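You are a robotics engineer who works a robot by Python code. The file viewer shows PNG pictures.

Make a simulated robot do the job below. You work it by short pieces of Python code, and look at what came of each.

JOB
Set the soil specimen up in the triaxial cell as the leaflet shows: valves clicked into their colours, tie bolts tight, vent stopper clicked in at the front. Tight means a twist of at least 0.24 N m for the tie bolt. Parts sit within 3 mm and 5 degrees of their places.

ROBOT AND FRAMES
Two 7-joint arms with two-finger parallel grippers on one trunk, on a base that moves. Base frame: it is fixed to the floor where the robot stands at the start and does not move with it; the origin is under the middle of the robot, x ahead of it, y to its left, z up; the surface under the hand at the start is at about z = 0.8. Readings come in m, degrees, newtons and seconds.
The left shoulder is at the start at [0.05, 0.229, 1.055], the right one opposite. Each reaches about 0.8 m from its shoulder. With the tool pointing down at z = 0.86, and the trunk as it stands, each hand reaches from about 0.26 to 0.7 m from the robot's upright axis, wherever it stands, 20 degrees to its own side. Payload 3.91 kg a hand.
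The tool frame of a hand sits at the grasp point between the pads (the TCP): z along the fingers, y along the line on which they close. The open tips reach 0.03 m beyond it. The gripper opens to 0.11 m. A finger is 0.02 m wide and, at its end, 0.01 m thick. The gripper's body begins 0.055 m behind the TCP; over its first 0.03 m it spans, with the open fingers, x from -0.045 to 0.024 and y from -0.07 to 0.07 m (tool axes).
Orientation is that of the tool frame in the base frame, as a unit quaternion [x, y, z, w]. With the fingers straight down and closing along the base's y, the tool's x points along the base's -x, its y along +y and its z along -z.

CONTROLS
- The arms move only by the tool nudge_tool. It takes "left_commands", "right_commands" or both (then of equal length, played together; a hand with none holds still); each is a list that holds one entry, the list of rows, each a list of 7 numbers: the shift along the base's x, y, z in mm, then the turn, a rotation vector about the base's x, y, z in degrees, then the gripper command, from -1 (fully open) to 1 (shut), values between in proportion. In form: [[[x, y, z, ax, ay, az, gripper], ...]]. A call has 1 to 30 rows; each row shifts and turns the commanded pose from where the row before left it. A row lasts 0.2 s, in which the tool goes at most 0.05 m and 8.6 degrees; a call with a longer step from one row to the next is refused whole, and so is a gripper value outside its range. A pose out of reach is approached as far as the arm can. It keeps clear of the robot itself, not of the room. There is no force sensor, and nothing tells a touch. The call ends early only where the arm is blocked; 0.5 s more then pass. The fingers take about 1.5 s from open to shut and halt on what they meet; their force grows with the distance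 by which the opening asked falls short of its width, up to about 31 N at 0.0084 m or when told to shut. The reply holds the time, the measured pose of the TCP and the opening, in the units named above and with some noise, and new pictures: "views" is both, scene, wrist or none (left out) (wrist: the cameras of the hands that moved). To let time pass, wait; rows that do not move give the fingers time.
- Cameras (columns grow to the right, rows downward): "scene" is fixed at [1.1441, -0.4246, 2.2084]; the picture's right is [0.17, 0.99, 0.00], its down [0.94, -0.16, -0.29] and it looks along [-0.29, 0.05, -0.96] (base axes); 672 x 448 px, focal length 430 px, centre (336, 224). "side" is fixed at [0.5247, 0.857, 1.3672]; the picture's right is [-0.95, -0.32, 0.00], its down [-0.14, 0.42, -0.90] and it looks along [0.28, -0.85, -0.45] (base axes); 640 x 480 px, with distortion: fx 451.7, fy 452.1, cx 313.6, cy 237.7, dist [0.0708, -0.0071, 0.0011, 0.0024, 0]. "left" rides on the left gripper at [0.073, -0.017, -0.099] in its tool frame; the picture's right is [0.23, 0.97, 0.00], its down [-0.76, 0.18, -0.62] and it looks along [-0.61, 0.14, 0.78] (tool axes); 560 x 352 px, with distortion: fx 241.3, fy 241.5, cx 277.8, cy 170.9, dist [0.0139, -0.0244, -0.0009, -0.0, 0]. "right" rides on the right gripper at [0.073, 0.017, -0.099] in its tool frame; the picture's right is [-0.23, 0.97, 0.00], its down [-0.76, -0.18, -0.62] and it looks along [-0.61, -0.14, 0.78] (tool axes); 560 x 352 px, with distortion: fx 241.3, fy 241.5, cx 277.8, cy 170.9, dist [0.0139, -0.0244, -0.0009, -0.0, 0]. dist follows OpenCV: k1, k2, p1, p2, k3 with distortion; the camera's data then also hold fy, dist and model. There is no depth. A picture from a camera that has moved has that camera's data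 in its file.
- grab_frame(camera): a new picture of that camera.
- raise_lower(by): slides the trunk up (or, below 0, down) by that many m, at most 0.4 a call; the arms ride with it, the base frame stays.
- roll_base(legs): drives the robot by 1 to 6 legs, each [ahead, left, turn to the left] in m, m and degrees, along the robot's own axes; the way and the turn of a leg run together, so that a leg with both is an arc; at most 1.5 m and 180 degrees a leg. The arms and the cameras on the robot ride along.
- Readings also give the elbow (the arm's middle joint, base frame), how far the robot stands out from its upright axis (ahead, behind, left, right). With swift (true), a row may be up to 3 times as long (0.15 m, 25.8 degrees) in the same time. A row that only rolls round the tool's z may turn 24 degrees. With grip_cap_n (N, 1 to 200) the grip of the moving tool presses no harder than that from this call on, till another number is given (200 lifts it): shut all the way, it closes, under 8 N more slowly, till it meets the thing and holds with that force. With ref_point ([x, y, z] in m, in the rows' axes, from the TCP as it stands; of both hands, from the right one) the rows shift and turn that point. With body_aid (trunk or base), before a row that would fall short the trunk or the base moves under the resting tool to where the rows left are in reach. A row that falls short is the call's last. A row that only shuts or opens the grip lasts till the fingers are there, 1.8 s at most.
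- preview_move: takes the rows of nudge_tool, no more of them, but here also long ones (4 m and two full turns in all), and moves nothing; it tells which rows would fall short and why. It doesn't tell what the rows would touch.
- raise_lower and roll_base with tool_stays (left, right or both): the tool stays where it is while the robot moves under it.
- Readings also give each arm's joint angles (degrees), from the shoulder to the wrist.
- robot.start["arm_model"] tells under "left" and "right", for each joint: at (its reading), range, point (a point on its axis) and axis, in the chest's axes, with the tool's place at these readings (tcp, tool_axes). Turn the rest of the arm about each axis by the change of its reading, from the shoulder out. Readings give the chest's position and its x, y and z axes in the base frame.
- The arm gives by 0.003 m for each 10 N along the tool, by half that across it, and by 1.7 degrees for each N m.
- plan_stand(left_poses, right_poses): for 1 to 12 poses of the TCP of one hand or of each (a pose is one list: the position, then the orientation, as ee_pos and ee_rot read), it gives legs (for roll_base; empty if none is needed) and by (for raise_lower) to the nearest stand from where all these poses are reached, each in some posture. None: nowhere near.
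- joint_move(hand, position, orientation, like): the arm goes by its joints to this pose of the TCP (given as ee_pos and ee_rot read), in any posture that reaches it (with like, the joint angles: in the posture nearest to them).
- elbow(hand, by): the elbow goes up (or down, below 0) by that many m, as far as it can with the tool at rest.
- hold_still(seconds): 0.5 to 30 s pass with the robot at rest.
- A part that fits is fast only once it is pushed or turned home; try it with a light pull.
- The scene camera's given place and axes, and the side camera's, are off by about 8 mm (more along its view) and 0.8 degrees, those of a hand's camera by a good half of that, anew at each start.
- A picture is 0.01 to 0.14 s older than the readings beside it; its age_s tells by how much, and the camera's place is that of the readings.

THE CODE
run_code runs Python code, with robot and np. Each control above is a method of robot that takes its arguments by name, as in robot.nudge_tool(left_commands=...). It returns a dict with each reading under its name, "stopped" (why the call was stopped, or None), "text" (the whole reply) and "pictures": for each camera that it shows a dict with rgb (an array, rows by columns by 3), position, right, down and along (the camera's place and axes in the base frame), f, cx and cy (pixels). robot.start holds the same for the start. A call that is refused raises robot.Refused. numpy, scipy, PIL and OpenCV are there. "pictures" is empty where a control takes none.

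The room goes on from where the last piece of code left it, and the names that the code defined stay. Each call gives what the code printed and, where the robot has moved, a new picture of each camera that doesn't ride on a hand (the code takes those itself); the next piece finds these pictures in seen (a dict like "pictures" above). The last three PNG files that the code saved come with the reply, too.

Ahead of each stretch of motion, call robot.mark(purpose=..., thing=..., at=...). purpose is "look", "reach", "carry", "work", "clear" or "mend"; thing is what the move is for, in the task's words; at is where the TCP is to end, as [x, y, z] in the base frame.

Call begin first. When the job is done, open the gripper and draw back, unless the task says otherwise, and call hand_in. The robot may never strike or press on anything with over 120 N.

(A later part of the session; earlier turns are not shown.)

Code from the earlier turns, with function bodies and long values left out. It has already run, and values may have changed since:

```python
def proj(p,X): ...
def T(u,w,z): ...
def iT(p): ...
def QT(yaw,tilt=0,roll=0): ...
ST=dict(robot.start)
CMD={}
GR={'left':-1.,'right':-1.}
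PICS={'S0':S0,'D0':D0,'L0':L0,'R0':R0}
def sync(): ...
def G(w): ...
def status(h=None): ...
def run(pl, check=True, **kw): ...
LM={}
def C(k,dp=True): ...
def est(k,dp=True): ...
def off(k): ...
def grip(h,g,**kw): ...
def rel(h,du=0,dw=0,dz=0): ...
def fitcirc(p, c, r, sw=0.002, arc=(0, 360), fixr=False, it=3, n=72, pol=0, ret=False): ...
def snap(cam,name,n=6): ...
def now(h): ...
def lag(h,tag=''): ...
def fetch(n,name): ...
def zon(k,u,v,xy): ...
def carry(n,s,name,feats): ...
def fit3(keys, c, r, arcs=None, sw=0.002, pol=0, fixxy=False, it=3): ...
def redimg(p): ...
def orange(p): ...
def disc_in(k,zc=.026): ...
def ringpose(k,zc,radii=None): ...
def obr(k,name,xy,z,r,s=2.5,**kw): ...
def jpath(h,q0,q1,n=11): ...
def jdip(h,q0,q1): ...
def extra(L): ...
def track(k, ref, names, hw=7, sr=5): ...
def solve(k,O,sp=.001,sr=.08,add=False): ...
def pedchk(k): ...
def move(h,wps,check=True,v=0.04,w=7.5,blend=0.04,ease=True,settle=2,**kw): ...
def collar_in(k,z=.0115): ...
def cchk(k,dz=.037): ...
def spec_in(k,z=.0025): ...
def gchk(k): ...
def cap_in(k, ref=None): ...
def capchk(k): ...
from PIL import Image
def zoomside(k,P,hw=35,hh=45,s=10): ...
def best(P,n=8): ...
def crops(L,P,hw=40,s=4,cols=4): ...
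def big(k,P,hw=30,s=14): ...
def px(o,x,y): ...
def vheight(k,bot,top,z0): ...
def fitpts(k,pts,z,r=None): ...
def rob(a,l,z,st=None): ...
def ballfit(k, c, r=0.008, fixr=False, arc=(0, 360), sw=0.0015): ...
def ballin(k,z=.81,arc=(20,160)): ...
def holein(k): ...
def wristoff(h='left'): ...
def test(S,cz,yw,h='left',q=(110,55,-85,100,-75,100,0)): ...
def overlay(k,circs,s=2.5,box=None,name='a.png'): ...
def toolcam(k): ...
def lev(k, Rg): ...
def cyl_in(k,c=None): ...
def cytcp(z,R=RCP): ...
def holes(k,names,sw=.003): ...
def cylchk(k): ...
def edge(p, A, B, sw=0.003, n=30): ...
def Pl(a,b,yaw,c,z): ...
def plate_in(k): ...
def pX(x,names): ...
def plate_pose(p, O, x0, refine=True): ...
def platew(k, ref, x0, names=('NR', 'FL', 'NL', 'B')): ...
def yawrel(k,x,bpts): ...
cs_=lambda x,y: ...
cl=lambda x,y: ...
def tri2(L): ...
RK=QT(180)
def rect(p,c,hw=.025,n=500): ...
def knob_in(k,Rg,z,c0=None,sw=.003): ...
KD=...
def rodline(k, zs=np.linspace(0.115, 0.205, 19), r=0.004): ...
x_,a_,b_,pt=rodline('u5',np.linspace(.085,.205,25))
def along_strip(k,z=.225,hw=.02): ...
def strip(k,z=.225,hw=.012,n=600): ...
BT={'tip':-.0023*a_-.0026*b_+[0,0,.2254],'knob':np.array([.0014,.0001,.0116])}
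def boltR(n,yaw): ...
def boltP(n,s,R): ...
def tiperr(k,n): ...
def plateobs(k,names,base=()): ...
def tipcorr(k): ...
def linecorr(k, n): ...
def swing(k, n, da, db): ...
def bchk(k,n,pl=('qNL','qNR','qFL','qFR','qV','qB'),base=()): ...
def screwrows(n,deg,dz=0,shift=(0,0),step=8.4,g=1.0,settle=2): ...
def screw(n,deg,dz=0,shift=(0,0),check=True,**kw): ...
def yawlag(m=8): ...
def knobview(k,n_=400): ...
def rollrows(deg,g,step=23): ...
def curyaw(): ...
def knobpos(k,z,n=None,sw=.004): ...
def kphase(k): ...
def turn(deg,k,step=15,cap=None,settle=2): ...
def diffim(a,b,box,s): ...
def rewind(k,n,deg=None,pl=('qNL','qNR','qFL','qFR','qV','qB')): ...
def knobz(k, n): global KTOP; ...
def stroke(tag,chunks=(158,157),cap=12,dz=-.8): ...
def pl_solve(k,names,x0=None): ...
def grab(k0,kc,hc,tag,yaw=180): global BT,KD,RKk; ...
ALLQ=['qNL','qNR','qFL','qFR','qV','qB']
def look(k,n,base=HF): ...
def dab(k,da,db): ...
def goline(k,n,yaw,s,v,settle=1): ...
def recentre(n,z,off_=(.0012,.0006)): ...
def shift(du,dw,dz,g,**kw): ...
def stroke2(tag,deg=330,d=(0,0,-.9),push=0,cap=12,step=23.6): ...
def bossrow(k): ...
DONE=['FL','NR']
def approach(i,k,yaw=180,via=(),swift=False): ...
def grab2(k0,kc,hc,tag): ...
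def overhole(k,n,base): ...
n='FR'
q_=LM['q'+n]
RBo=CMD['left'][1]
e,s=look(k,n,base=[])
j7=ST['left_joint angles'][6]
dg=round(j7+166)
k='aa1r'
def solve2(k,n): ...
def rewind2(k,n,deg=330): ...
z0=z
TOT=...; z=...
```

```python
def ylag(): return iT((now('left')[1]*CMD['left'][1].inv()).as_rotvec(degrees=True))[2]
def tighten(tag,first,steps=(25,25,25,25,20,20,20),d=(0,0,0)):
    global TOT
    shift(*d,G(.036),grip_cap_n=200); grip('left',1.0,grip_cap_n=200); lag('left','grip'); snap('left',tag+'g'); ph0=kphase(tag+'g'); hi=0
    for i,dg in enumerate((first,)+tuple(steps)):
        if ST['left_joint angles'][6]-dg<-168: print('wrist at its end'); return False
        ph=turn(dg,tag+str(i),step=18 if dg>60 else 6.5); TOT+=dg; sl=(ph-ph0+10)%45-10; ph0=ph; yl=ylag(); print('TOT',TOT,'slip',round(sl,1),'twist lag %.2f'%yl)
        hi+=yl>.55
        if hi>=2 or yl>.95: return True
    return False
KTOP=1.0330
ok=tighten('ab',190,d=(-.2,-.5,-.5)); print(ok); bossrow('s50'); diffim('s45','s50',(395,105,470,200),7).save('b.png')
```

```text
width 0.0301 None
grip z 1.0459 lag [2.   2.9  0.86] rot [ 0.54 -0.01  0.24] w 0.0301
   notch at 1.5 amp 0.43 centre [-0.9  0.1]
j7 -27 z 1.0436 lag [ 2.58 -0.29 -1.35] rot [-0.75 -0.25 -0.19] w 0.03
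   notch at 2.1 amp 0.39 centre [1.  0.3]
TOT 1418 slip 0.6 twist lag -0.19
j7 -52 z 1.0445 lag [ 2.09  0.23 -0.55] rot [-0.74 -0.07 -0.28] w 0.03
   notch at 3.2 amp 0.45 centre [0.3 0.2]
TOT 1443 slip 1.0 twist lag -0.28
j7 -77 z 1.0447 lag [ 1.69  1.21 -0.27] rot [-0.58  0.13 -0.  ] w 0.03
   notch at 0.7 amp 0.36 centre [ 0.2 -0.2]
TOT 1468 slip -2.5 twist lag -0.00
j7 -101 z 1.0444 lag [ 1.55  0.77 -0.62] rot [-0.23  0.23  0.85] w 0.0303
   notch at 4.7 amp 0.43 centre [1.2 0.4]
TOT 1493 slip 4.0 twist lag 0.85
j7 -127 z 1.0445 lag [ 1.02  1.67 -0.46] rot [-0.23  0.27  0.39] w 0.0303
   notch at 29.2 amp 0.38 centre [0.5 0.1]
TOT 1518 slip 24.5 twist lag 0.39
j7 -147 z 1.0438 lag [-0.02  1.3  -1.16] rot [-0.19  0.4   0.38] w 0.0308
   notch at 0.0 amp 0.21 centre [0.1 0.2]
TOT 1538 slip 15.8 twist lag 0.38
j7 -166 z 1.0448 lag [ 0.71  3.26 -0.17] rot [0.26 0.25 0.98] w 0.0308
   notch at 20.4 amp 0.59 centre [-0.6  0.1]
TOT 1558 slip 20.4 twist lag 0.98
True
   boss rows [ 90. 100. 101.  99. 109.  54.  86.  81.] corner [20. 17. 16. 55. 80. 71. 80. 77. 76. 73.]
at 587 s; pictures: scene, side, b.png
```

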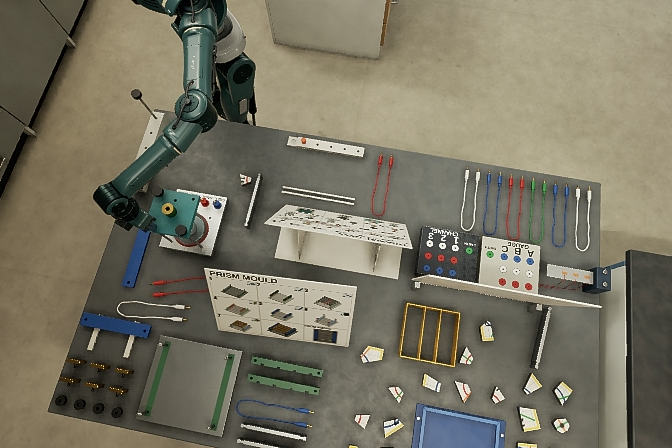

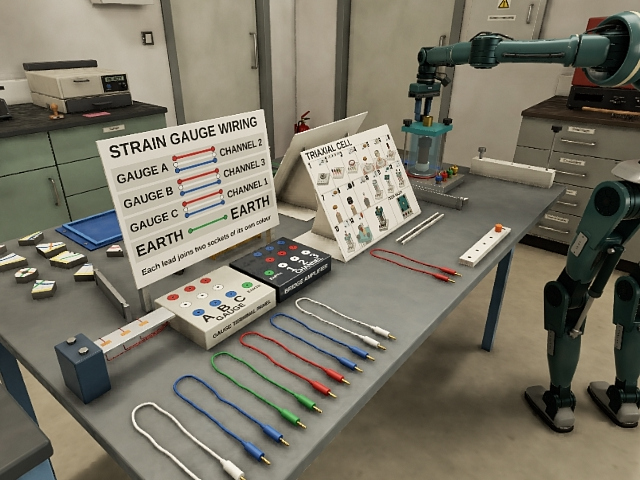

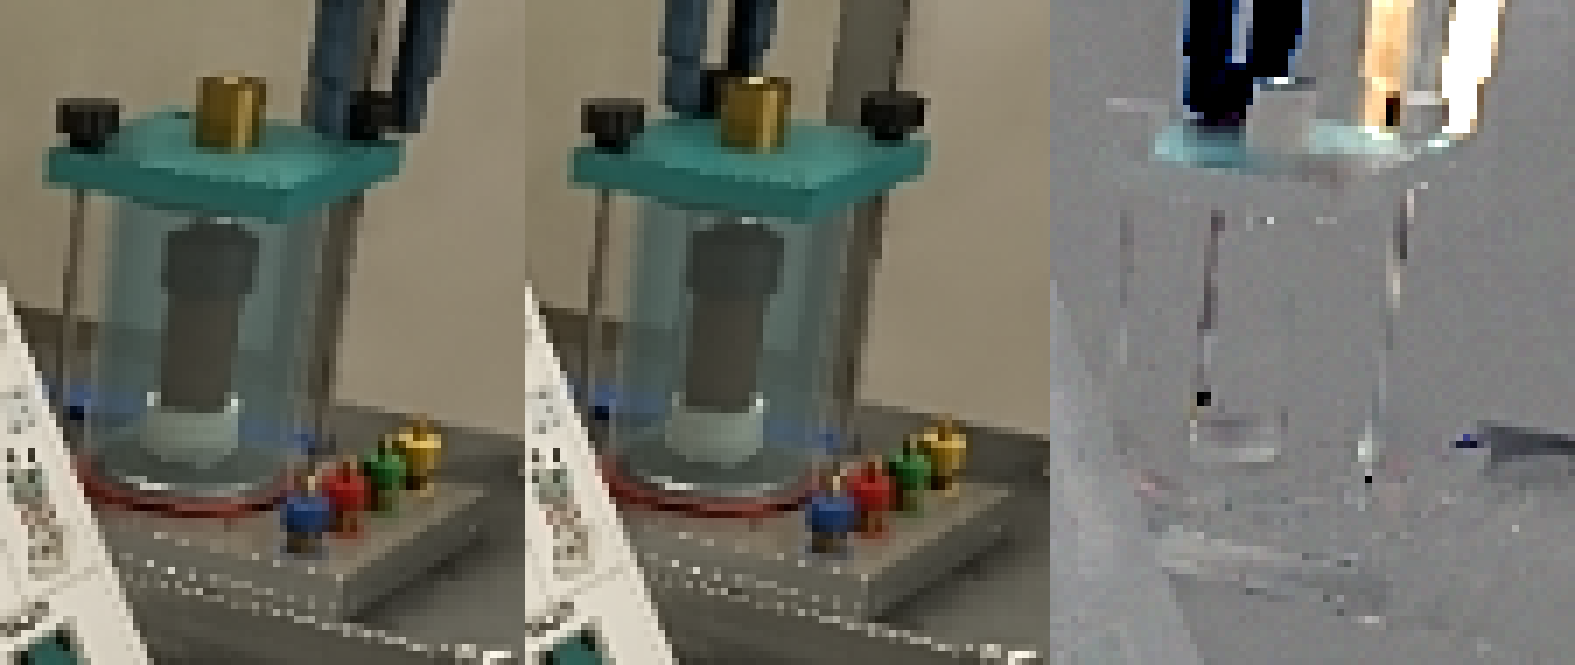

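```python
DONE=['FL','NR','FR']
robot.mark(purpose='clear',thing='tie bolt 3',at=list(rel('left',0,0,40)))
grip('left',G(.046)); lag('left','released'); print(curyaw())
kc,hc=approach(3,'ac1',via=[(T(.87,-.67,1.098),QT(20),G(.048)),(T(.72,-.72,1.098),QT(95),G(.05))],swift=True)
```

```text
width 0.0457 None
released z 1.0448 lag [ 0.19  2.83 -0.16] rot [0.28 0.31 0.27] w 0.0457
-22.997454383362715
21 every row is in reach
left T [ 0.5342 -0.7967  1.0667] meas-cmd mm [ 0.2  1.5 -0.8] rot [-0.17 -0.38  0.18] w 0.05 q [ 94.  45. -98. 133. -91.  84. 132.] elb [ 0.72 -0.56  1.29]
right T [ 0.3126 -1.0843  1.2481] meas-cmd mm [-1.2  0.5  1.1] rot [ 0.    0.   -0.11] w 0.0319 q [116.  56. -88. 118. -65. 104.  20.] elb [ 0.04 -1.17  1.35]
t 591.7 base [ 0.2102 -0.6759] -44.0 chest z 1.2714 stopped None
knob [ 0.5353 -0.7982  1.0175] (0.19, 42) knob-tcp [  1.5685  -1.3826 -48.4419]
rack hole [ 0.5322 -0.7958  0.86  ] 4.75 (0.09, 70) hole-tcp [  -1.53      1.0869 -205.9419]
at 592 s; pictures: scene, side, a.png
```

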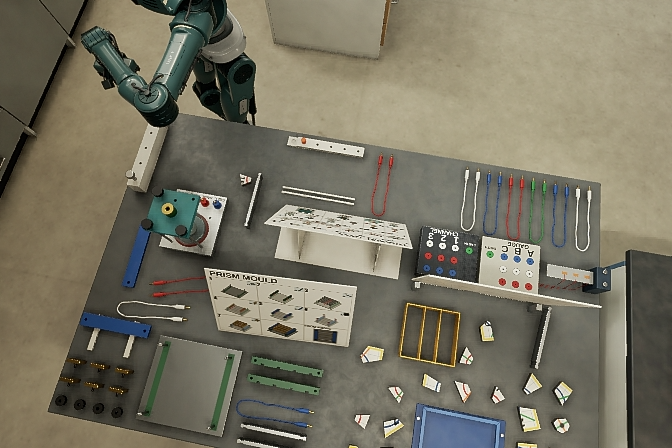

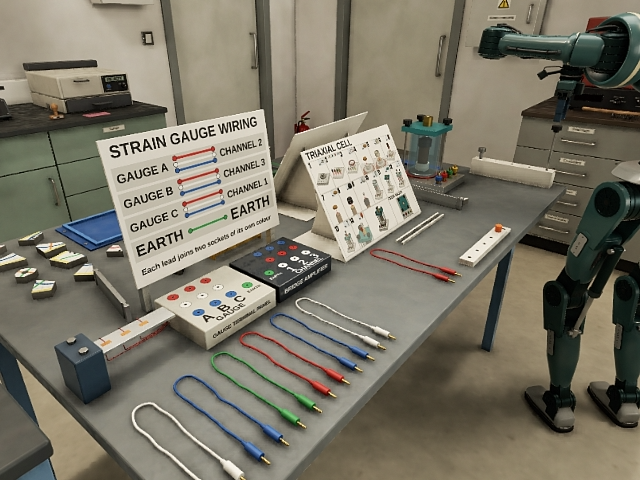

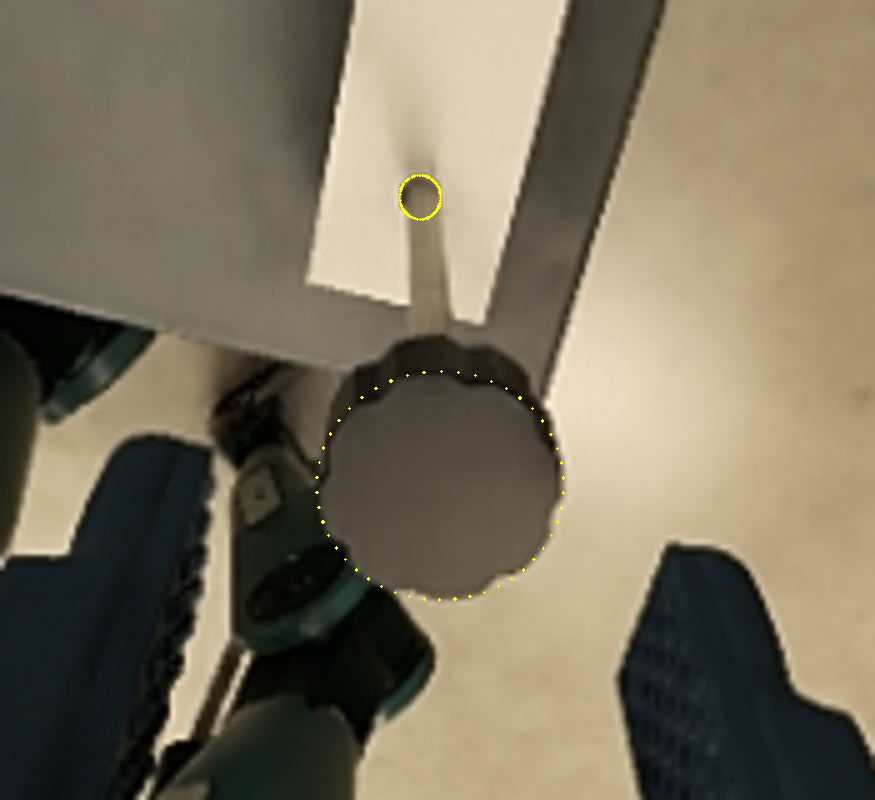

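```python
d_=grab2('ac1',kc,hc,'ac2')
n='NL'; Y4=278; RBo=boltR(n,Y4); q_=LM['q'+n]
robot.mark(purpose='carry',thing='tie bolt 4',at=list(np.r_[q_[:2],1.05]))
wps=[(CMD['left'][0]+d_*.085,None,1.0,.025),(T(.68,-.70,1.19),QT(205),1.0),(T(.79,-.58,1.25),QT(245),1.0),(boltP(n,-11,RBo)-T(.001,.0015,0),RBo,1.0,.02)]
move('left',wps,v=.035,w=8.3,settle=3); status()
overhole('ac4',n,['hNL'])
```

```text
z 1.0287 lag [ 0.5   1.16 -1.54] rot [-0.07 -0.18  0.12] w 0.0411
knob in tool [-0.92  0.48 11.24] (0.3, 33)
width 0.0312 None
 z 1.0287 lag [ 0.52  1.08 -1.54] rot [-0.05 -0.18  0.12] w 0.0312
ac2b across at 225: -0.33 slope -0.0016 dia 7.4 res 0.09
knob [-1.01  0.22 11.24] a -1.03 rack hole a,b -1.39 -0.78 4.69 (0.04, 69)
ac2b across at 225: -0.33 slope -0.0016 dia 7.4 res 0.09
tip a,b -1.3803680178807618 -0.5338597213207862
left T [ 0.8515 -0.5172  1.246 ] meas-cmd mm [-1.   1.2 -1.8] rot [ 0.26 -0.06  0.17] w 0.0312 q [ 148.   85. -123.   86.  -88.  115.  142.] elb [ 0.64 -0.34  1.31]
right T [ 0.3127 -1.0843  1.2481] meas-cmd mm [-1.2  0.5  1.1] rot [ 0.    0.   -0.11] w 0.0319 q [116.  57. -88. 118. -66. 103.  20.] elb [ 0.03 -1.17  1.36]
t 599.2 base [ 0.2102 -0.6759] -44.0 chest z 1.2776 stopped None
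ac4 ['hNL', 'qB'] dp [ 0.61 -1.12  1.21] res 0.07 true-cmd [0.41 0.34 0.01]
ac4 tip off line [-0.92 -0.09] depth -11.0 knob off line [-0.6 -1.1]
ac4 across at 225: -0.00 slope 0.0000 dia 7.2 res 0.20
(array([-0.0005,  0.0001, -0.0112]), (0.24, 41))
hole a,b,z -1.685838997010561 0.3289524410500013 237.048663011252
at 599 s; pictures: scene, side, a.png
```

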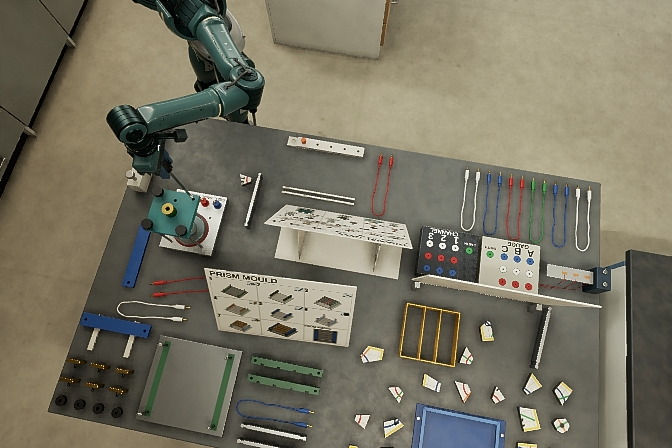

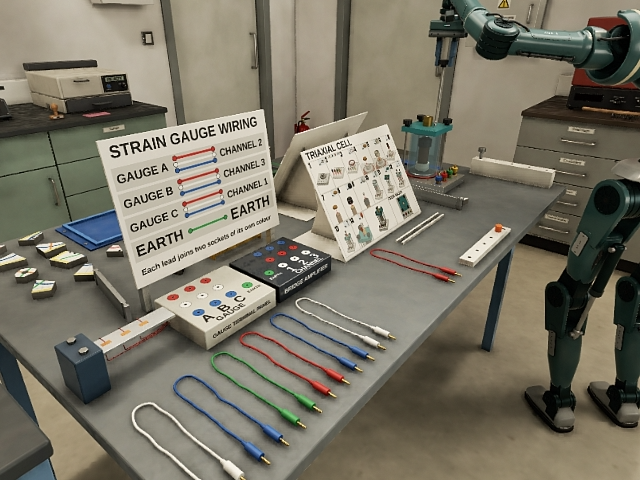

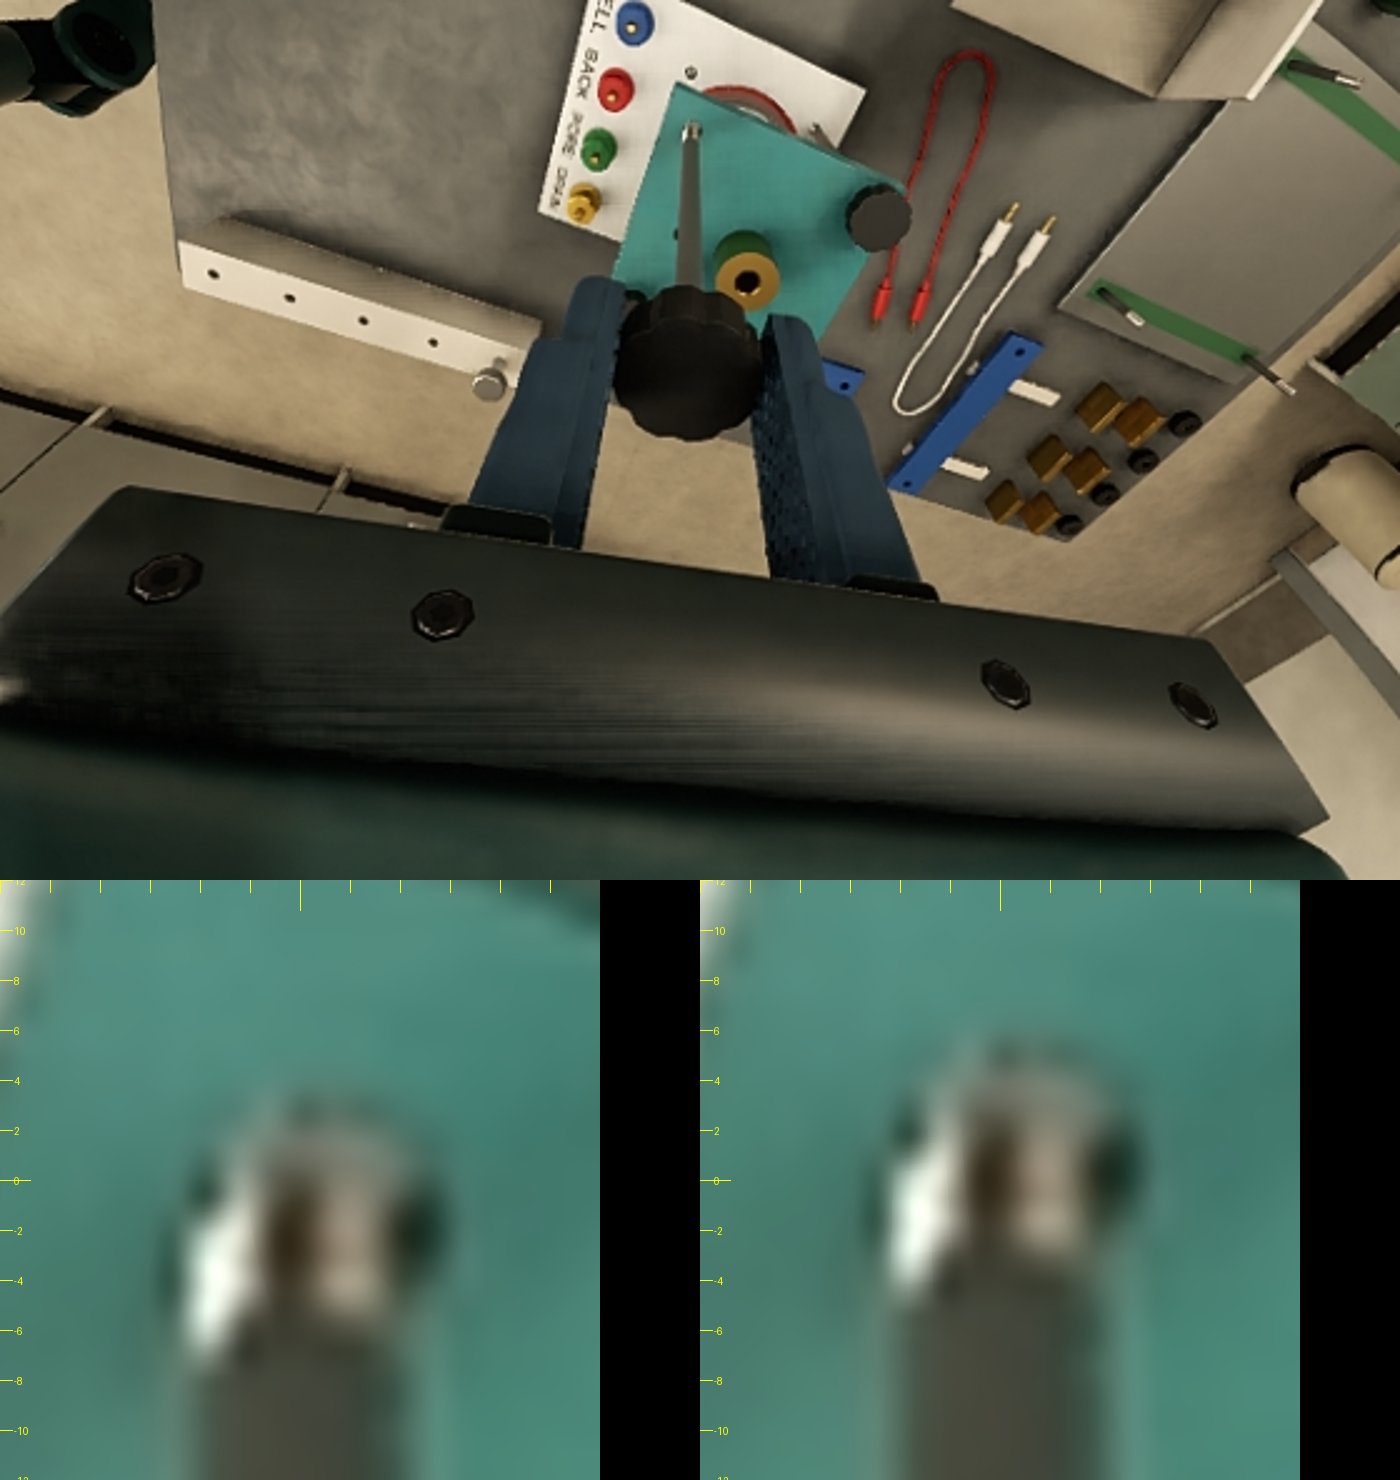

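```python
BT['tip']=-.00125*a_+.0*b_+[0,0,BT['tip'][2]]
p1=CMD['left'][0]+dab('ac4',-.3,.55)
move('left',[(p1+[0,0,-.008],RBo,1.0,.005),(p1+[0,0,-.017],RBo,1.0)],v=.003,settle=2); lag('left')
k='ac5'; e,s=look(k,n,base=['hNL']); x_,_,_,_=rodline(k,np.linspace(.085,.205,25)); c5,q=knob_in(k,RK,KD); print(c5,q)
t,R=est(k); v=R.inv().apply(q_-t); strip(k,v[2]).save('b.png')
if s>4 and off(k)[2]<.0025:
    goline('ac5',n,Y4,100,.016); look('ac6',n,base=['hNL'])
    goline('ac6',n,Y4,176,.014,3); k='ac7'; snap('left',k); O=plateobs(k,['qB','qV']); O.update(track(k,'ac4',['vB','vR','vG'],hw=6)); solve(k,O,sp=.003,sr=.15); tiperr(k,n); rodline(k,np.linspace(.165,.205,10))
    t,R=est(k); v=R.inv().apply(LM['h'+n]-t); print('hole a,b,z',v@a_*1000,v@b_*1000,v[2]*1000)
    im=Image.new('RGB',(1400,1480)); im.paste(Image.fromarray(PICS[k]['rgb']).resize((1400,880),Image.BICUBIC),(0,0)); im.paste(strip(k,v[2]),(0,880)); im.paste(strip(k,BT['tip'][2]),(700,880)); im.save('a.png')
```

```text
z 1.2302 lag [ 0.02  1.08 -0.6 ] rot [ 0.28 -0.11  0.29] w 0.0312
ac5 ['hNL'] dp [-0.39 -0.62  0.06] res 0.0 true-cmd [-0.37  0.46 -0.53]
ac5 tip off line [0.   0.29] depth 6.5 knob off line [-0.83 -1.02]
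ac5 across at 225: 0.44 slope 0.0058 dia 7.2 res 0.09
[-0.0006  0.0001 -0.0112] (0.23, 39)
 z 1.1370 lag [ 0.59  0.7  -0.06] rot [ 0.56 -0.18  0.32] w 0.0312
ac6 ['hNL'] dp [ 0.28 -0.4   0.09] res 0.0 true-cmd [0.87 0.3  0.03]
ac6 tip off line [1.57 1.  ] depth 99.7 knob off line [ 1.26 -0.1 ]
 z 1.0599 lag [ 1.56  1.66 -0.91] rot [ 0.62 -0.23  0.23] w 0.0312
ac7 ['qV', 'vB', 'vR', 'vG'] dp [-0.29 -0.46  1.25] res 0.45 true-cmd [1.27 1.19 0.34]
ac7 tip off line [0.86 1.27] depth 175.7 knob off line [0.43 0.91]
ac7 across at 225: 0.03 slope 0.0022 dia 7.4 res 0.06
hole a,b,z -2.1504757337131886 -1.2614301534498986 232.9492843178212
at 605 s; pictures: scene, side, b.png, a.png
```

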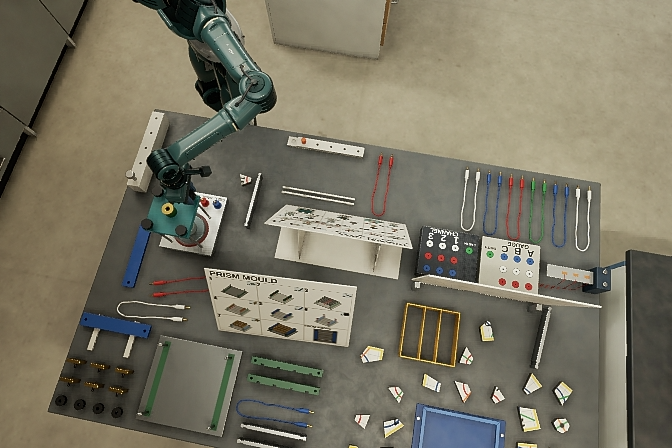

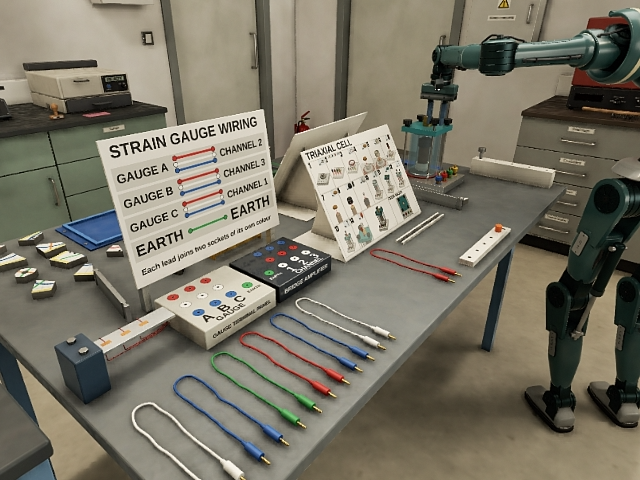

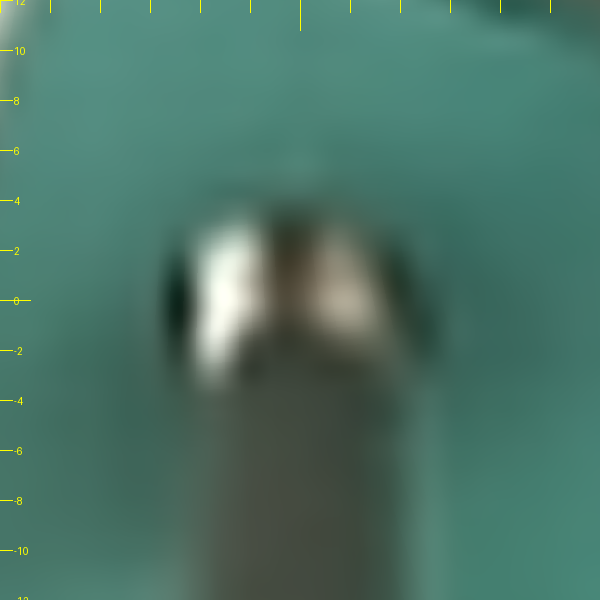

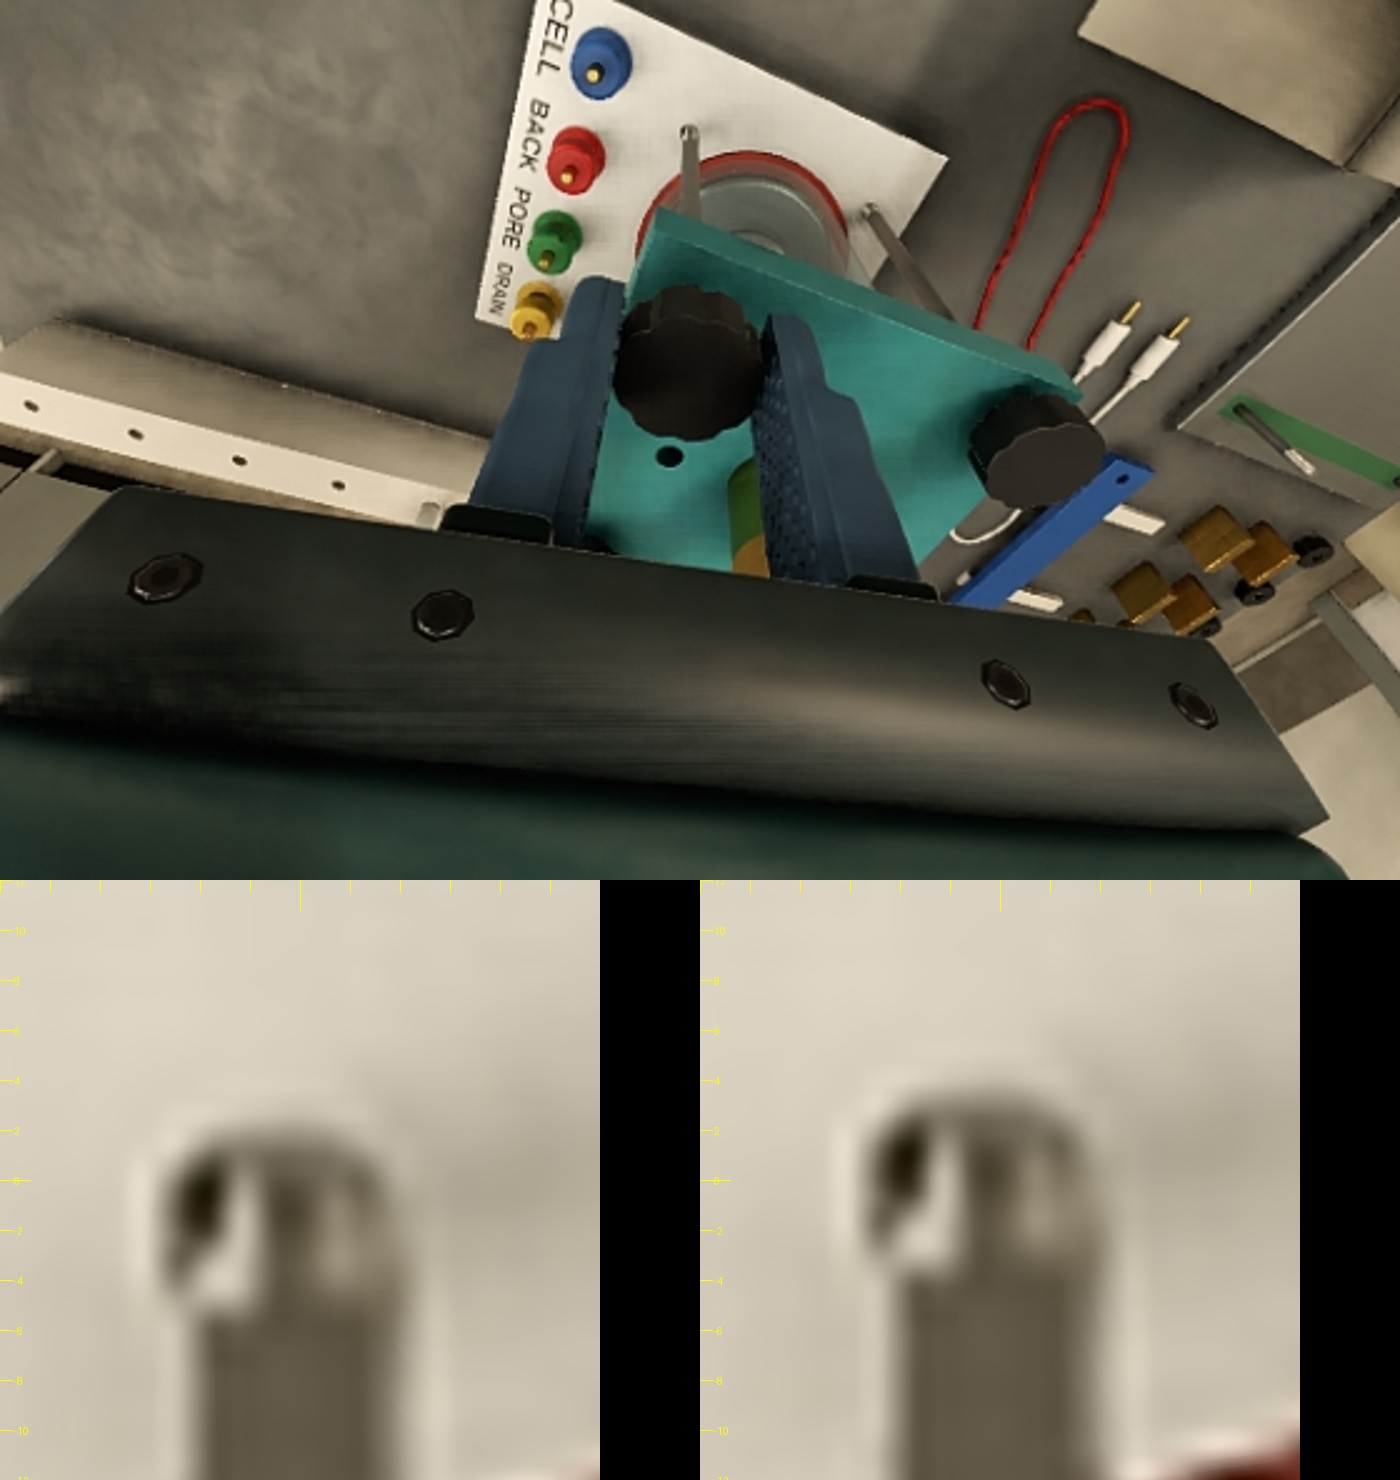

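```python
p1,RBo=swing('ac7',n,-.25,-.6); p1=p1+T(-.5,-.55,0)/1000
move('left',[(p1+[0,0,-.004],RBo,1.0),(p1+[0,0,-.0135],RBo,1.0)],v=.003,settle=2); lag('left')
k='ac8'; snap('left',k); O=plateobs(k,['qB','qV']); O.update(track(k,'ac7',['vB','vR','vG'],hw=6)); solve(k,O,sp=.003,sr=.15); e,s=tiperr(k,n); print(knob_in(k,RK,KD)); KTOP=1.0375; z,d=knobz(k,n); kphase(k); j7=ST['left_joint angles'][6]; print(j7)
t,R=est(k); v=R.inv().apply(LM['h'+n]-t); strip(k,v[2]).save('b.png')
assert 186<s<190
robot.mark(purpose='work',thing='tie bolt 4',at=list(CMD['left'][0]))
dg=round(j7+166); ph=turn(dg,'ad0',step=18); TOT=dg
recentre(n,1.0485,(.0010,.0010))
z,d=rewind2('ad1r',n); KTOP=z
Image.fromarray(PICS['ad1r']['rgb']).resize((1400,880),Image.BICUBIC).save('a.png')
```

```text
z 1.0485 lag [3.1  1.73 1.23] rot [ 0.23 -0.34  0.36] w 0.0308
ac8 ['qV', 'vB', 'vR', 'vG'] dp [-0.37 -0.22  1.01] res 0.16 true-cmd [2.73 1.51 2.24]
ac8 tip off line [ 1.3  -1.14] depth 187.3 knob off line [1.42 0.72]
(array([-0.0014,  0.0005, -0.0112]), (0.26, 35))
   knob top 1.0385 (0.17, 46) knob-hole [1.06 0.27] knob-tcp [  0.25  -1.63 -10.97]
   notch at 4.6 amp 0.44 centre [-2.3 -0. ]
141.7
j7 -166 z 1.0463 lag [ 3.47 -0.8  -0.93] rot [-0.02  0.    0.26] w 0.0306
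   notch at 12.4 amp 0.51 centre [2.6 0.3]
j7 164 z 1.0482 lag [ 0.48  1.47 -0.29] rot [ 0.54 -0.14  0.26] w 0.0436
ad1r ['qV'] dp [-0.02 -1.06  0.78] res 0.01 true-cmd [0.46 0.4  0.49]
   knob top 1.0379 (0.22, 43) knob-hole [0.35 0.3 ] knob-tcp [  0.19   1.25 -11.13]
at 615 s; pictures: scene, side, b.png, a.png
```

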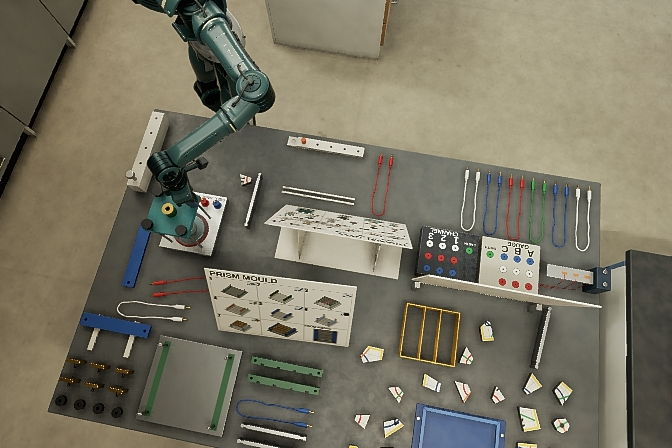

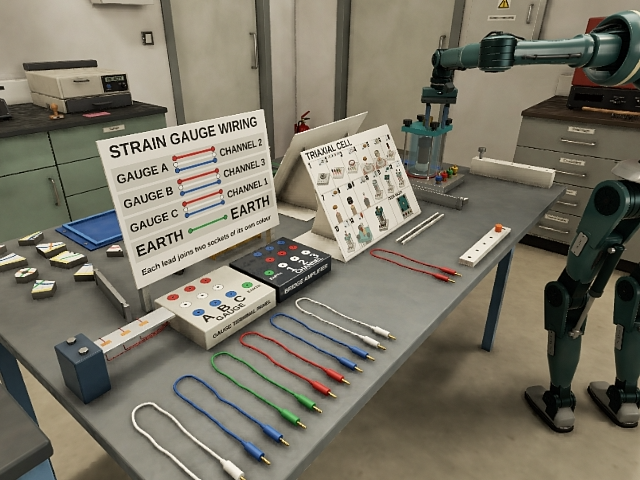

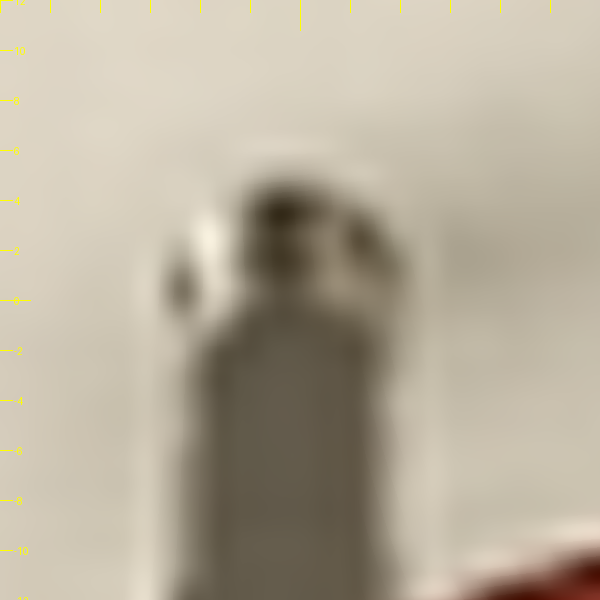

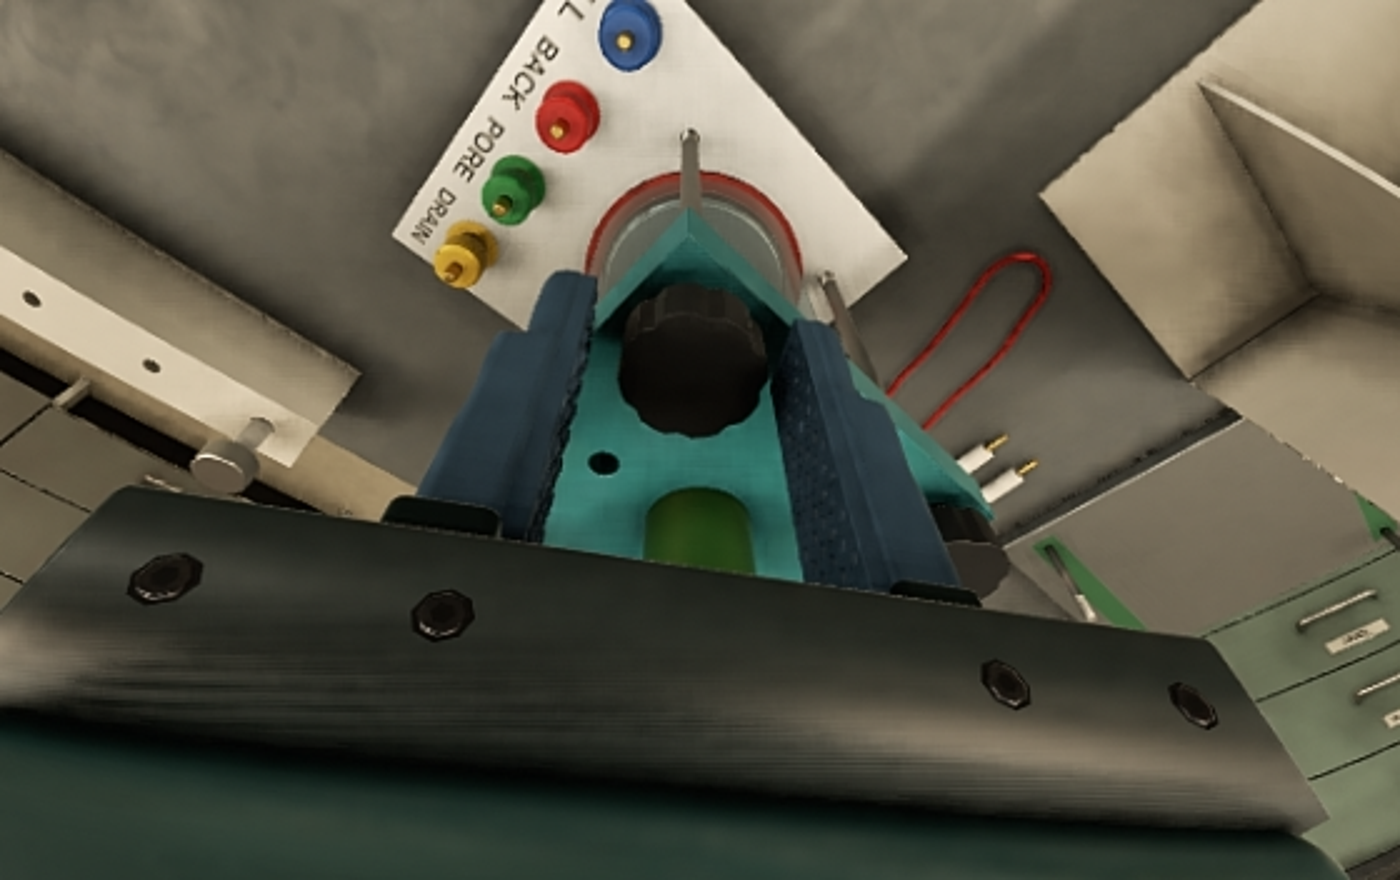

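```python
z0=z; KTOP=1.037
for i in range(3):
    sl=stroke2('ad%d'%(i+1),d=(0,.6,0) if i==0 else (0,0,0),push=1.0); TOT+=330
    z,d=rewind2('ad%dr'%(i+2),n); KTOP=z-.0005; print('TOT',TOT,'slip',round(sl,1))
    if i==0 and z>z0-.0003: break
```

```text
width 0.0309 None
   notch at 44.6 amp 0.43 centre [0.5 0.2]
j7 -166 z 1.0466 lag [-0.11  1.57 -0.89] rot [0.06 0.29 0.04] w 0.0305
   notch at 1.2 amp 0.46 centre [2.  0.3]
j7 164 z 1.0473 lag [-0.16  0.99 -0.18] rot [0.46 0.05 0.19] w 0.0424
ad2r ['qV'] dp [ 1.37 -0.5   1.04] res 0.01 true-cmd [1.22 0.49 0.86]
   knob top 1.0368 (0.25, 41) knob-hole [0.45 0.44] knob-tcp [ -0.46   0.7  -11.54]
TOT 638 slip 1.6
width 0.0304 None
   notch at 29.8 amp 0.44 centre [1.1 0.3]
j7 -166 z 1.0461 lag [ 0.09 -0.02 -0.45] rot [0.17 0.23 0.14] w 0.0304
   notch at 30.4 amp 0.34 centre [2.2 0.6]
j7 164 z 1.0455 lag [ 1.42  0.21 -0.96] rot [0.2  0.07 0.44] w 0.0426
ad3r ['qV'] dp [ 0.17 -0.69  0.62] res 0.01 true-cmd [ 1.58 -0.48 -0.34]
   knob top 1.0357 (0.32, 36) knob-hole [0.28 0.32] knob-tcp [ -1.     1.55 -10.41]
TOT 968 slip 0.6
width 0.0305 None
   notch at 15.9 amp 0.51 centre [1.7 0.4]
j7 -166 z 1.0451 lag [-0.22  0.66 -0.39] rot [0.07 0.37 0.06] w 0.0305
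   notch at 13.6 amp 0.55 centre [2.2 0.4]
j7 164 z 1.0448 lag [ 1.67  2.17 -0.73] rot [ 0.39 -0.05  0.1 ] w 0.0424
ad4r ['qV'] dp [-0.07 -0.68  0.52] res 0.0 true-cmd [ 1.6   1.49 -0.21]
   knob top 1.0344 (0.23, 47) knob-hole [0.44 0.44] knob-tcp [ -0.86  -0.3  -10.91]
TOT 1298 slip -2.3
at 642 s; pictures: scene, side
```

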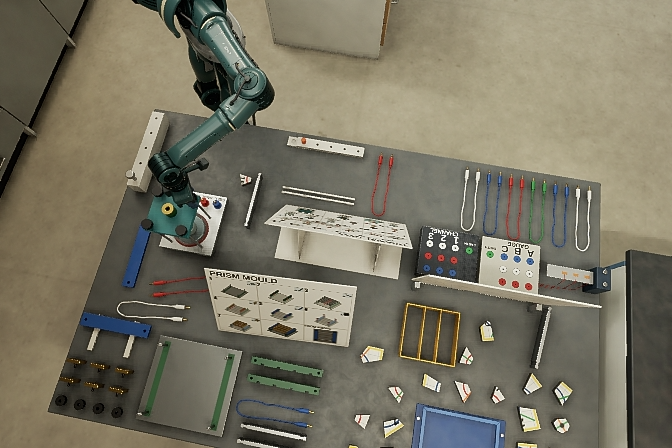

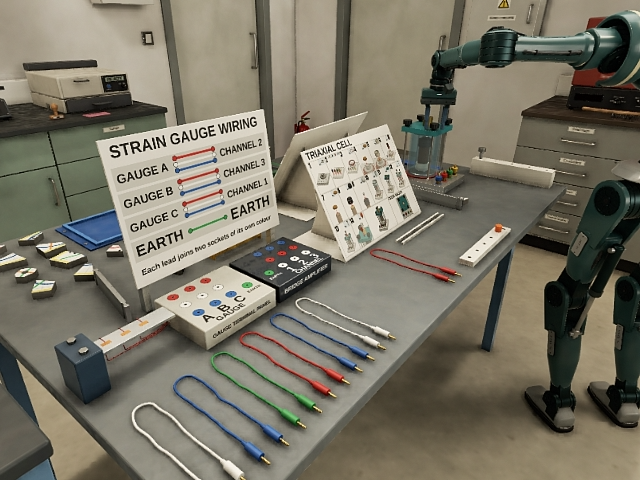

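```python
import inspect
status()
print(n,TOT,KTOP,DONE)
```

```text
left T [ 0.8561 -0.5177  1.0448] meas-cmd mm [ 1.   1.6 -0.7] rot [ 0.47 -0.05  0.16] w 0.0424 q [ 35.  93. -45.  92. -88.  80. 164.] elb [ 0.63 -0.33  1.29]
right T [ 0.3134 -1.0846  1.2473] meas-cmd mm [-0.4  0.3  0.3] rot [ 0.    0.   -0.11] w 0.0319 q [116.  57. -88. 118. -66. 104.  20.] elb [ 0.04 -1.17  1.36]
t 641.6 base [ 0.2102 -0.6759] -44.0 chest z 1.2758 stopped None
NL 1298 1.0338746059487645 ['FL', 'NR', 'FR']
at 642 s; pictures: none, as the robot has not moved
```

```python
robot.mark(purpose='work',thing='tie bolt 4',at=list(CMD['left'][0]))
KTOP=1.033
def tighten(tag,first,steps=(25,25,25,25,20,20,20),d=(0,0,0),pre=True):
    global TOT
    if pre: shift(*d,G(.036),grip_cap_n=200)
    grip('left',1.0,grip_cap_n=200); lag('left','grip'); snap('left',tag+'g'); ph0=kphase(tag+'g'); hi=0
    for i,dg in enumerate((first,)+tuple(steps)):
        if ST['left_joint angles'][6]-dg<-168: print('wrist at its end'); return False
        ph=turn(dg,tag+str(i),step=18 if dg>60 else 6.5); TOT+=dg; sl=(ph-ph0+10)%45-10; ph0=ph; yl=ylag(); print('TOT',TOT,'slip',round(sl,1),'twist lag %.2f'%yl)
        hi+=yl>.55
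        if hi>=2 or yl>.8 or (yl>.62 and sl>6): return True
    return False
ok=tighten('ae',135,d=(-.4,0,-.3)); print(ok)
```

```text
width 0.0302 None
grip z 1.0443 lag [ 0.09  1.99 -0.91] rot [ 0.52 -0.09 -0.04] w 0.0302
   notch at 1.1 amp 0.42 centre [-0.4  0.3]
j7 28 z 1.0451 lag [ 2.77  1.24 -0.14] rot [-0.41 -0.48 -0.28] w 0.0301
   notch at 45.0 amp 0.46 centre [-1.   0.2]
TOT 1433 slip -1.1 twist lag -0.28
j7 4 z 1.0451 lag [ 2.98 -0.61 -0.12] rot [-0.55 -0.17  0.18] w 0.0301
   notch at 44.3 amp 0.32 centre [-0.9  0.2]
TOT 1458 slip -0.6 twist lag 0.18
j7 -21 z 1.0444 lag [ 1.91  1.21 -0.8 ] rot [-0.39 -0.26  0.69] w 0.0306
   notch at 7.2 amp 0.47 centre [1.1 0.2]
TOT 1483 slip 7.8 twist lag 0.69
True
at 648 s; pictures: scene, side
```

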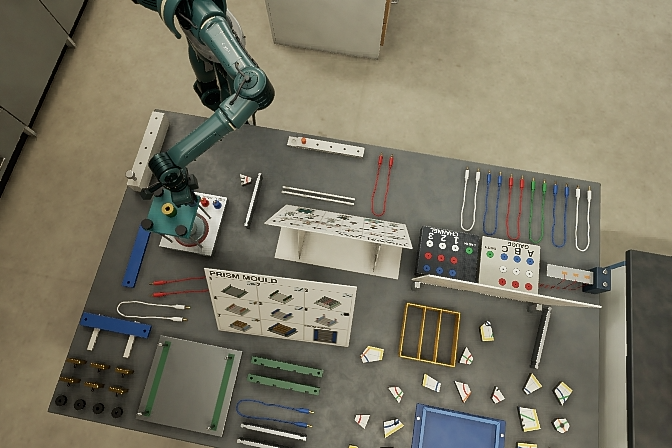

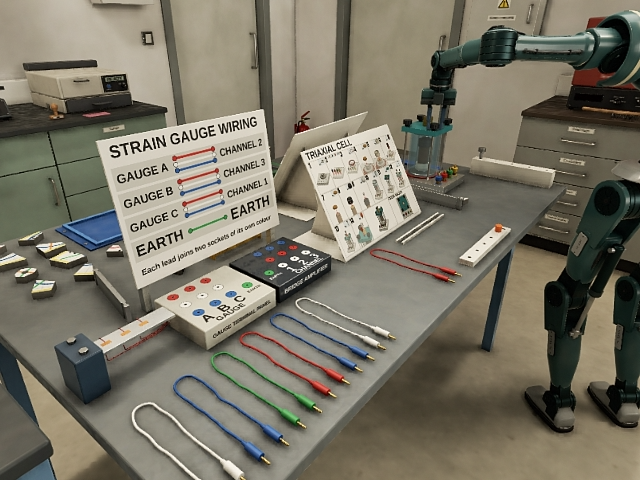

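```python
ph=turn(13,'ae3',step=6.5); TOT+=13; print(ylag())
from PIL import Image
Image.fromarray(C('ae3')['rgb']).resize((1120,704),Image.LANCZOS).save('a.png')
```

```text
j7 -34 z 1.0440 lag [ 1.16  1.89 -1.15] rot [-0.34 -0.08  0.31] w 0.0307
   notch at 18.5 amp 0.41 centre [3.  0.3]
0.30773595643435375
at 648 s; pictures: scene, side, a.png
```

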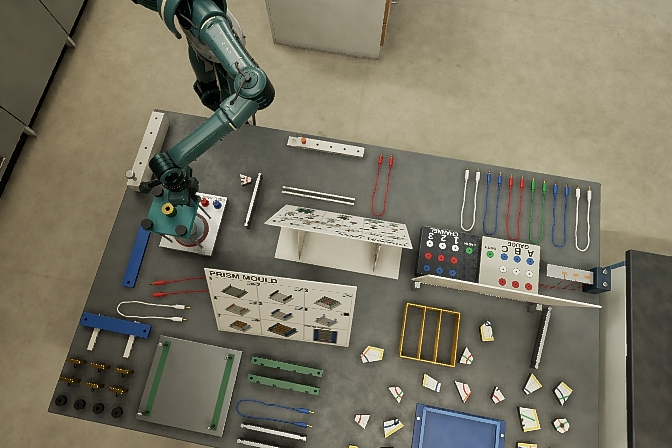

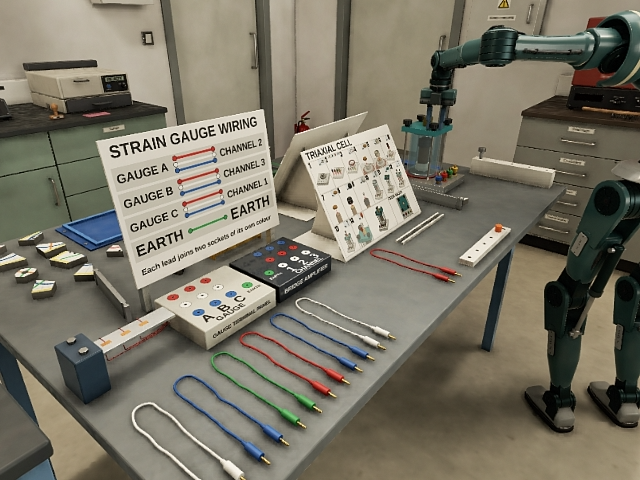

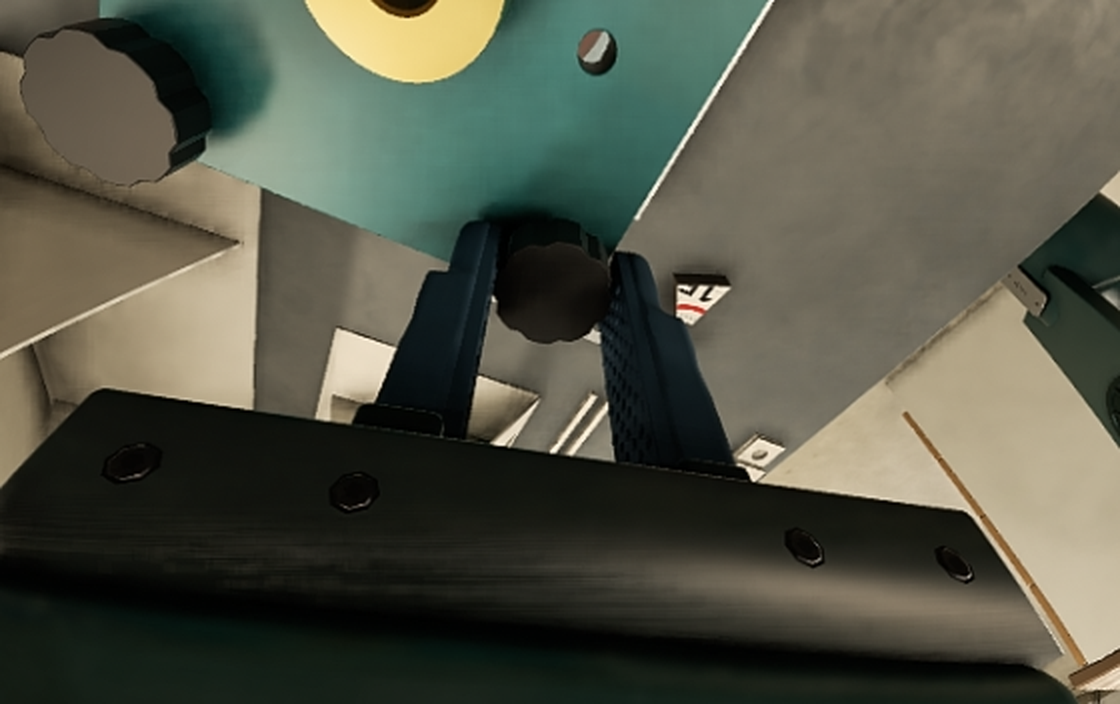

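```python
ph=turn(16,'ae4',step=6.5); TOT+=16; print(ylag())
```

```text
j7 -50 z 1.0440 lag [ 1.44  2.81 -1.2 ] rot [-0.3  -0.05  0.94] w 0.0303
   notch at 33.3 amp 0.38 centre [2.8 0.3]
0.9428051829392443
at 650 s; pictures: scene, side
```

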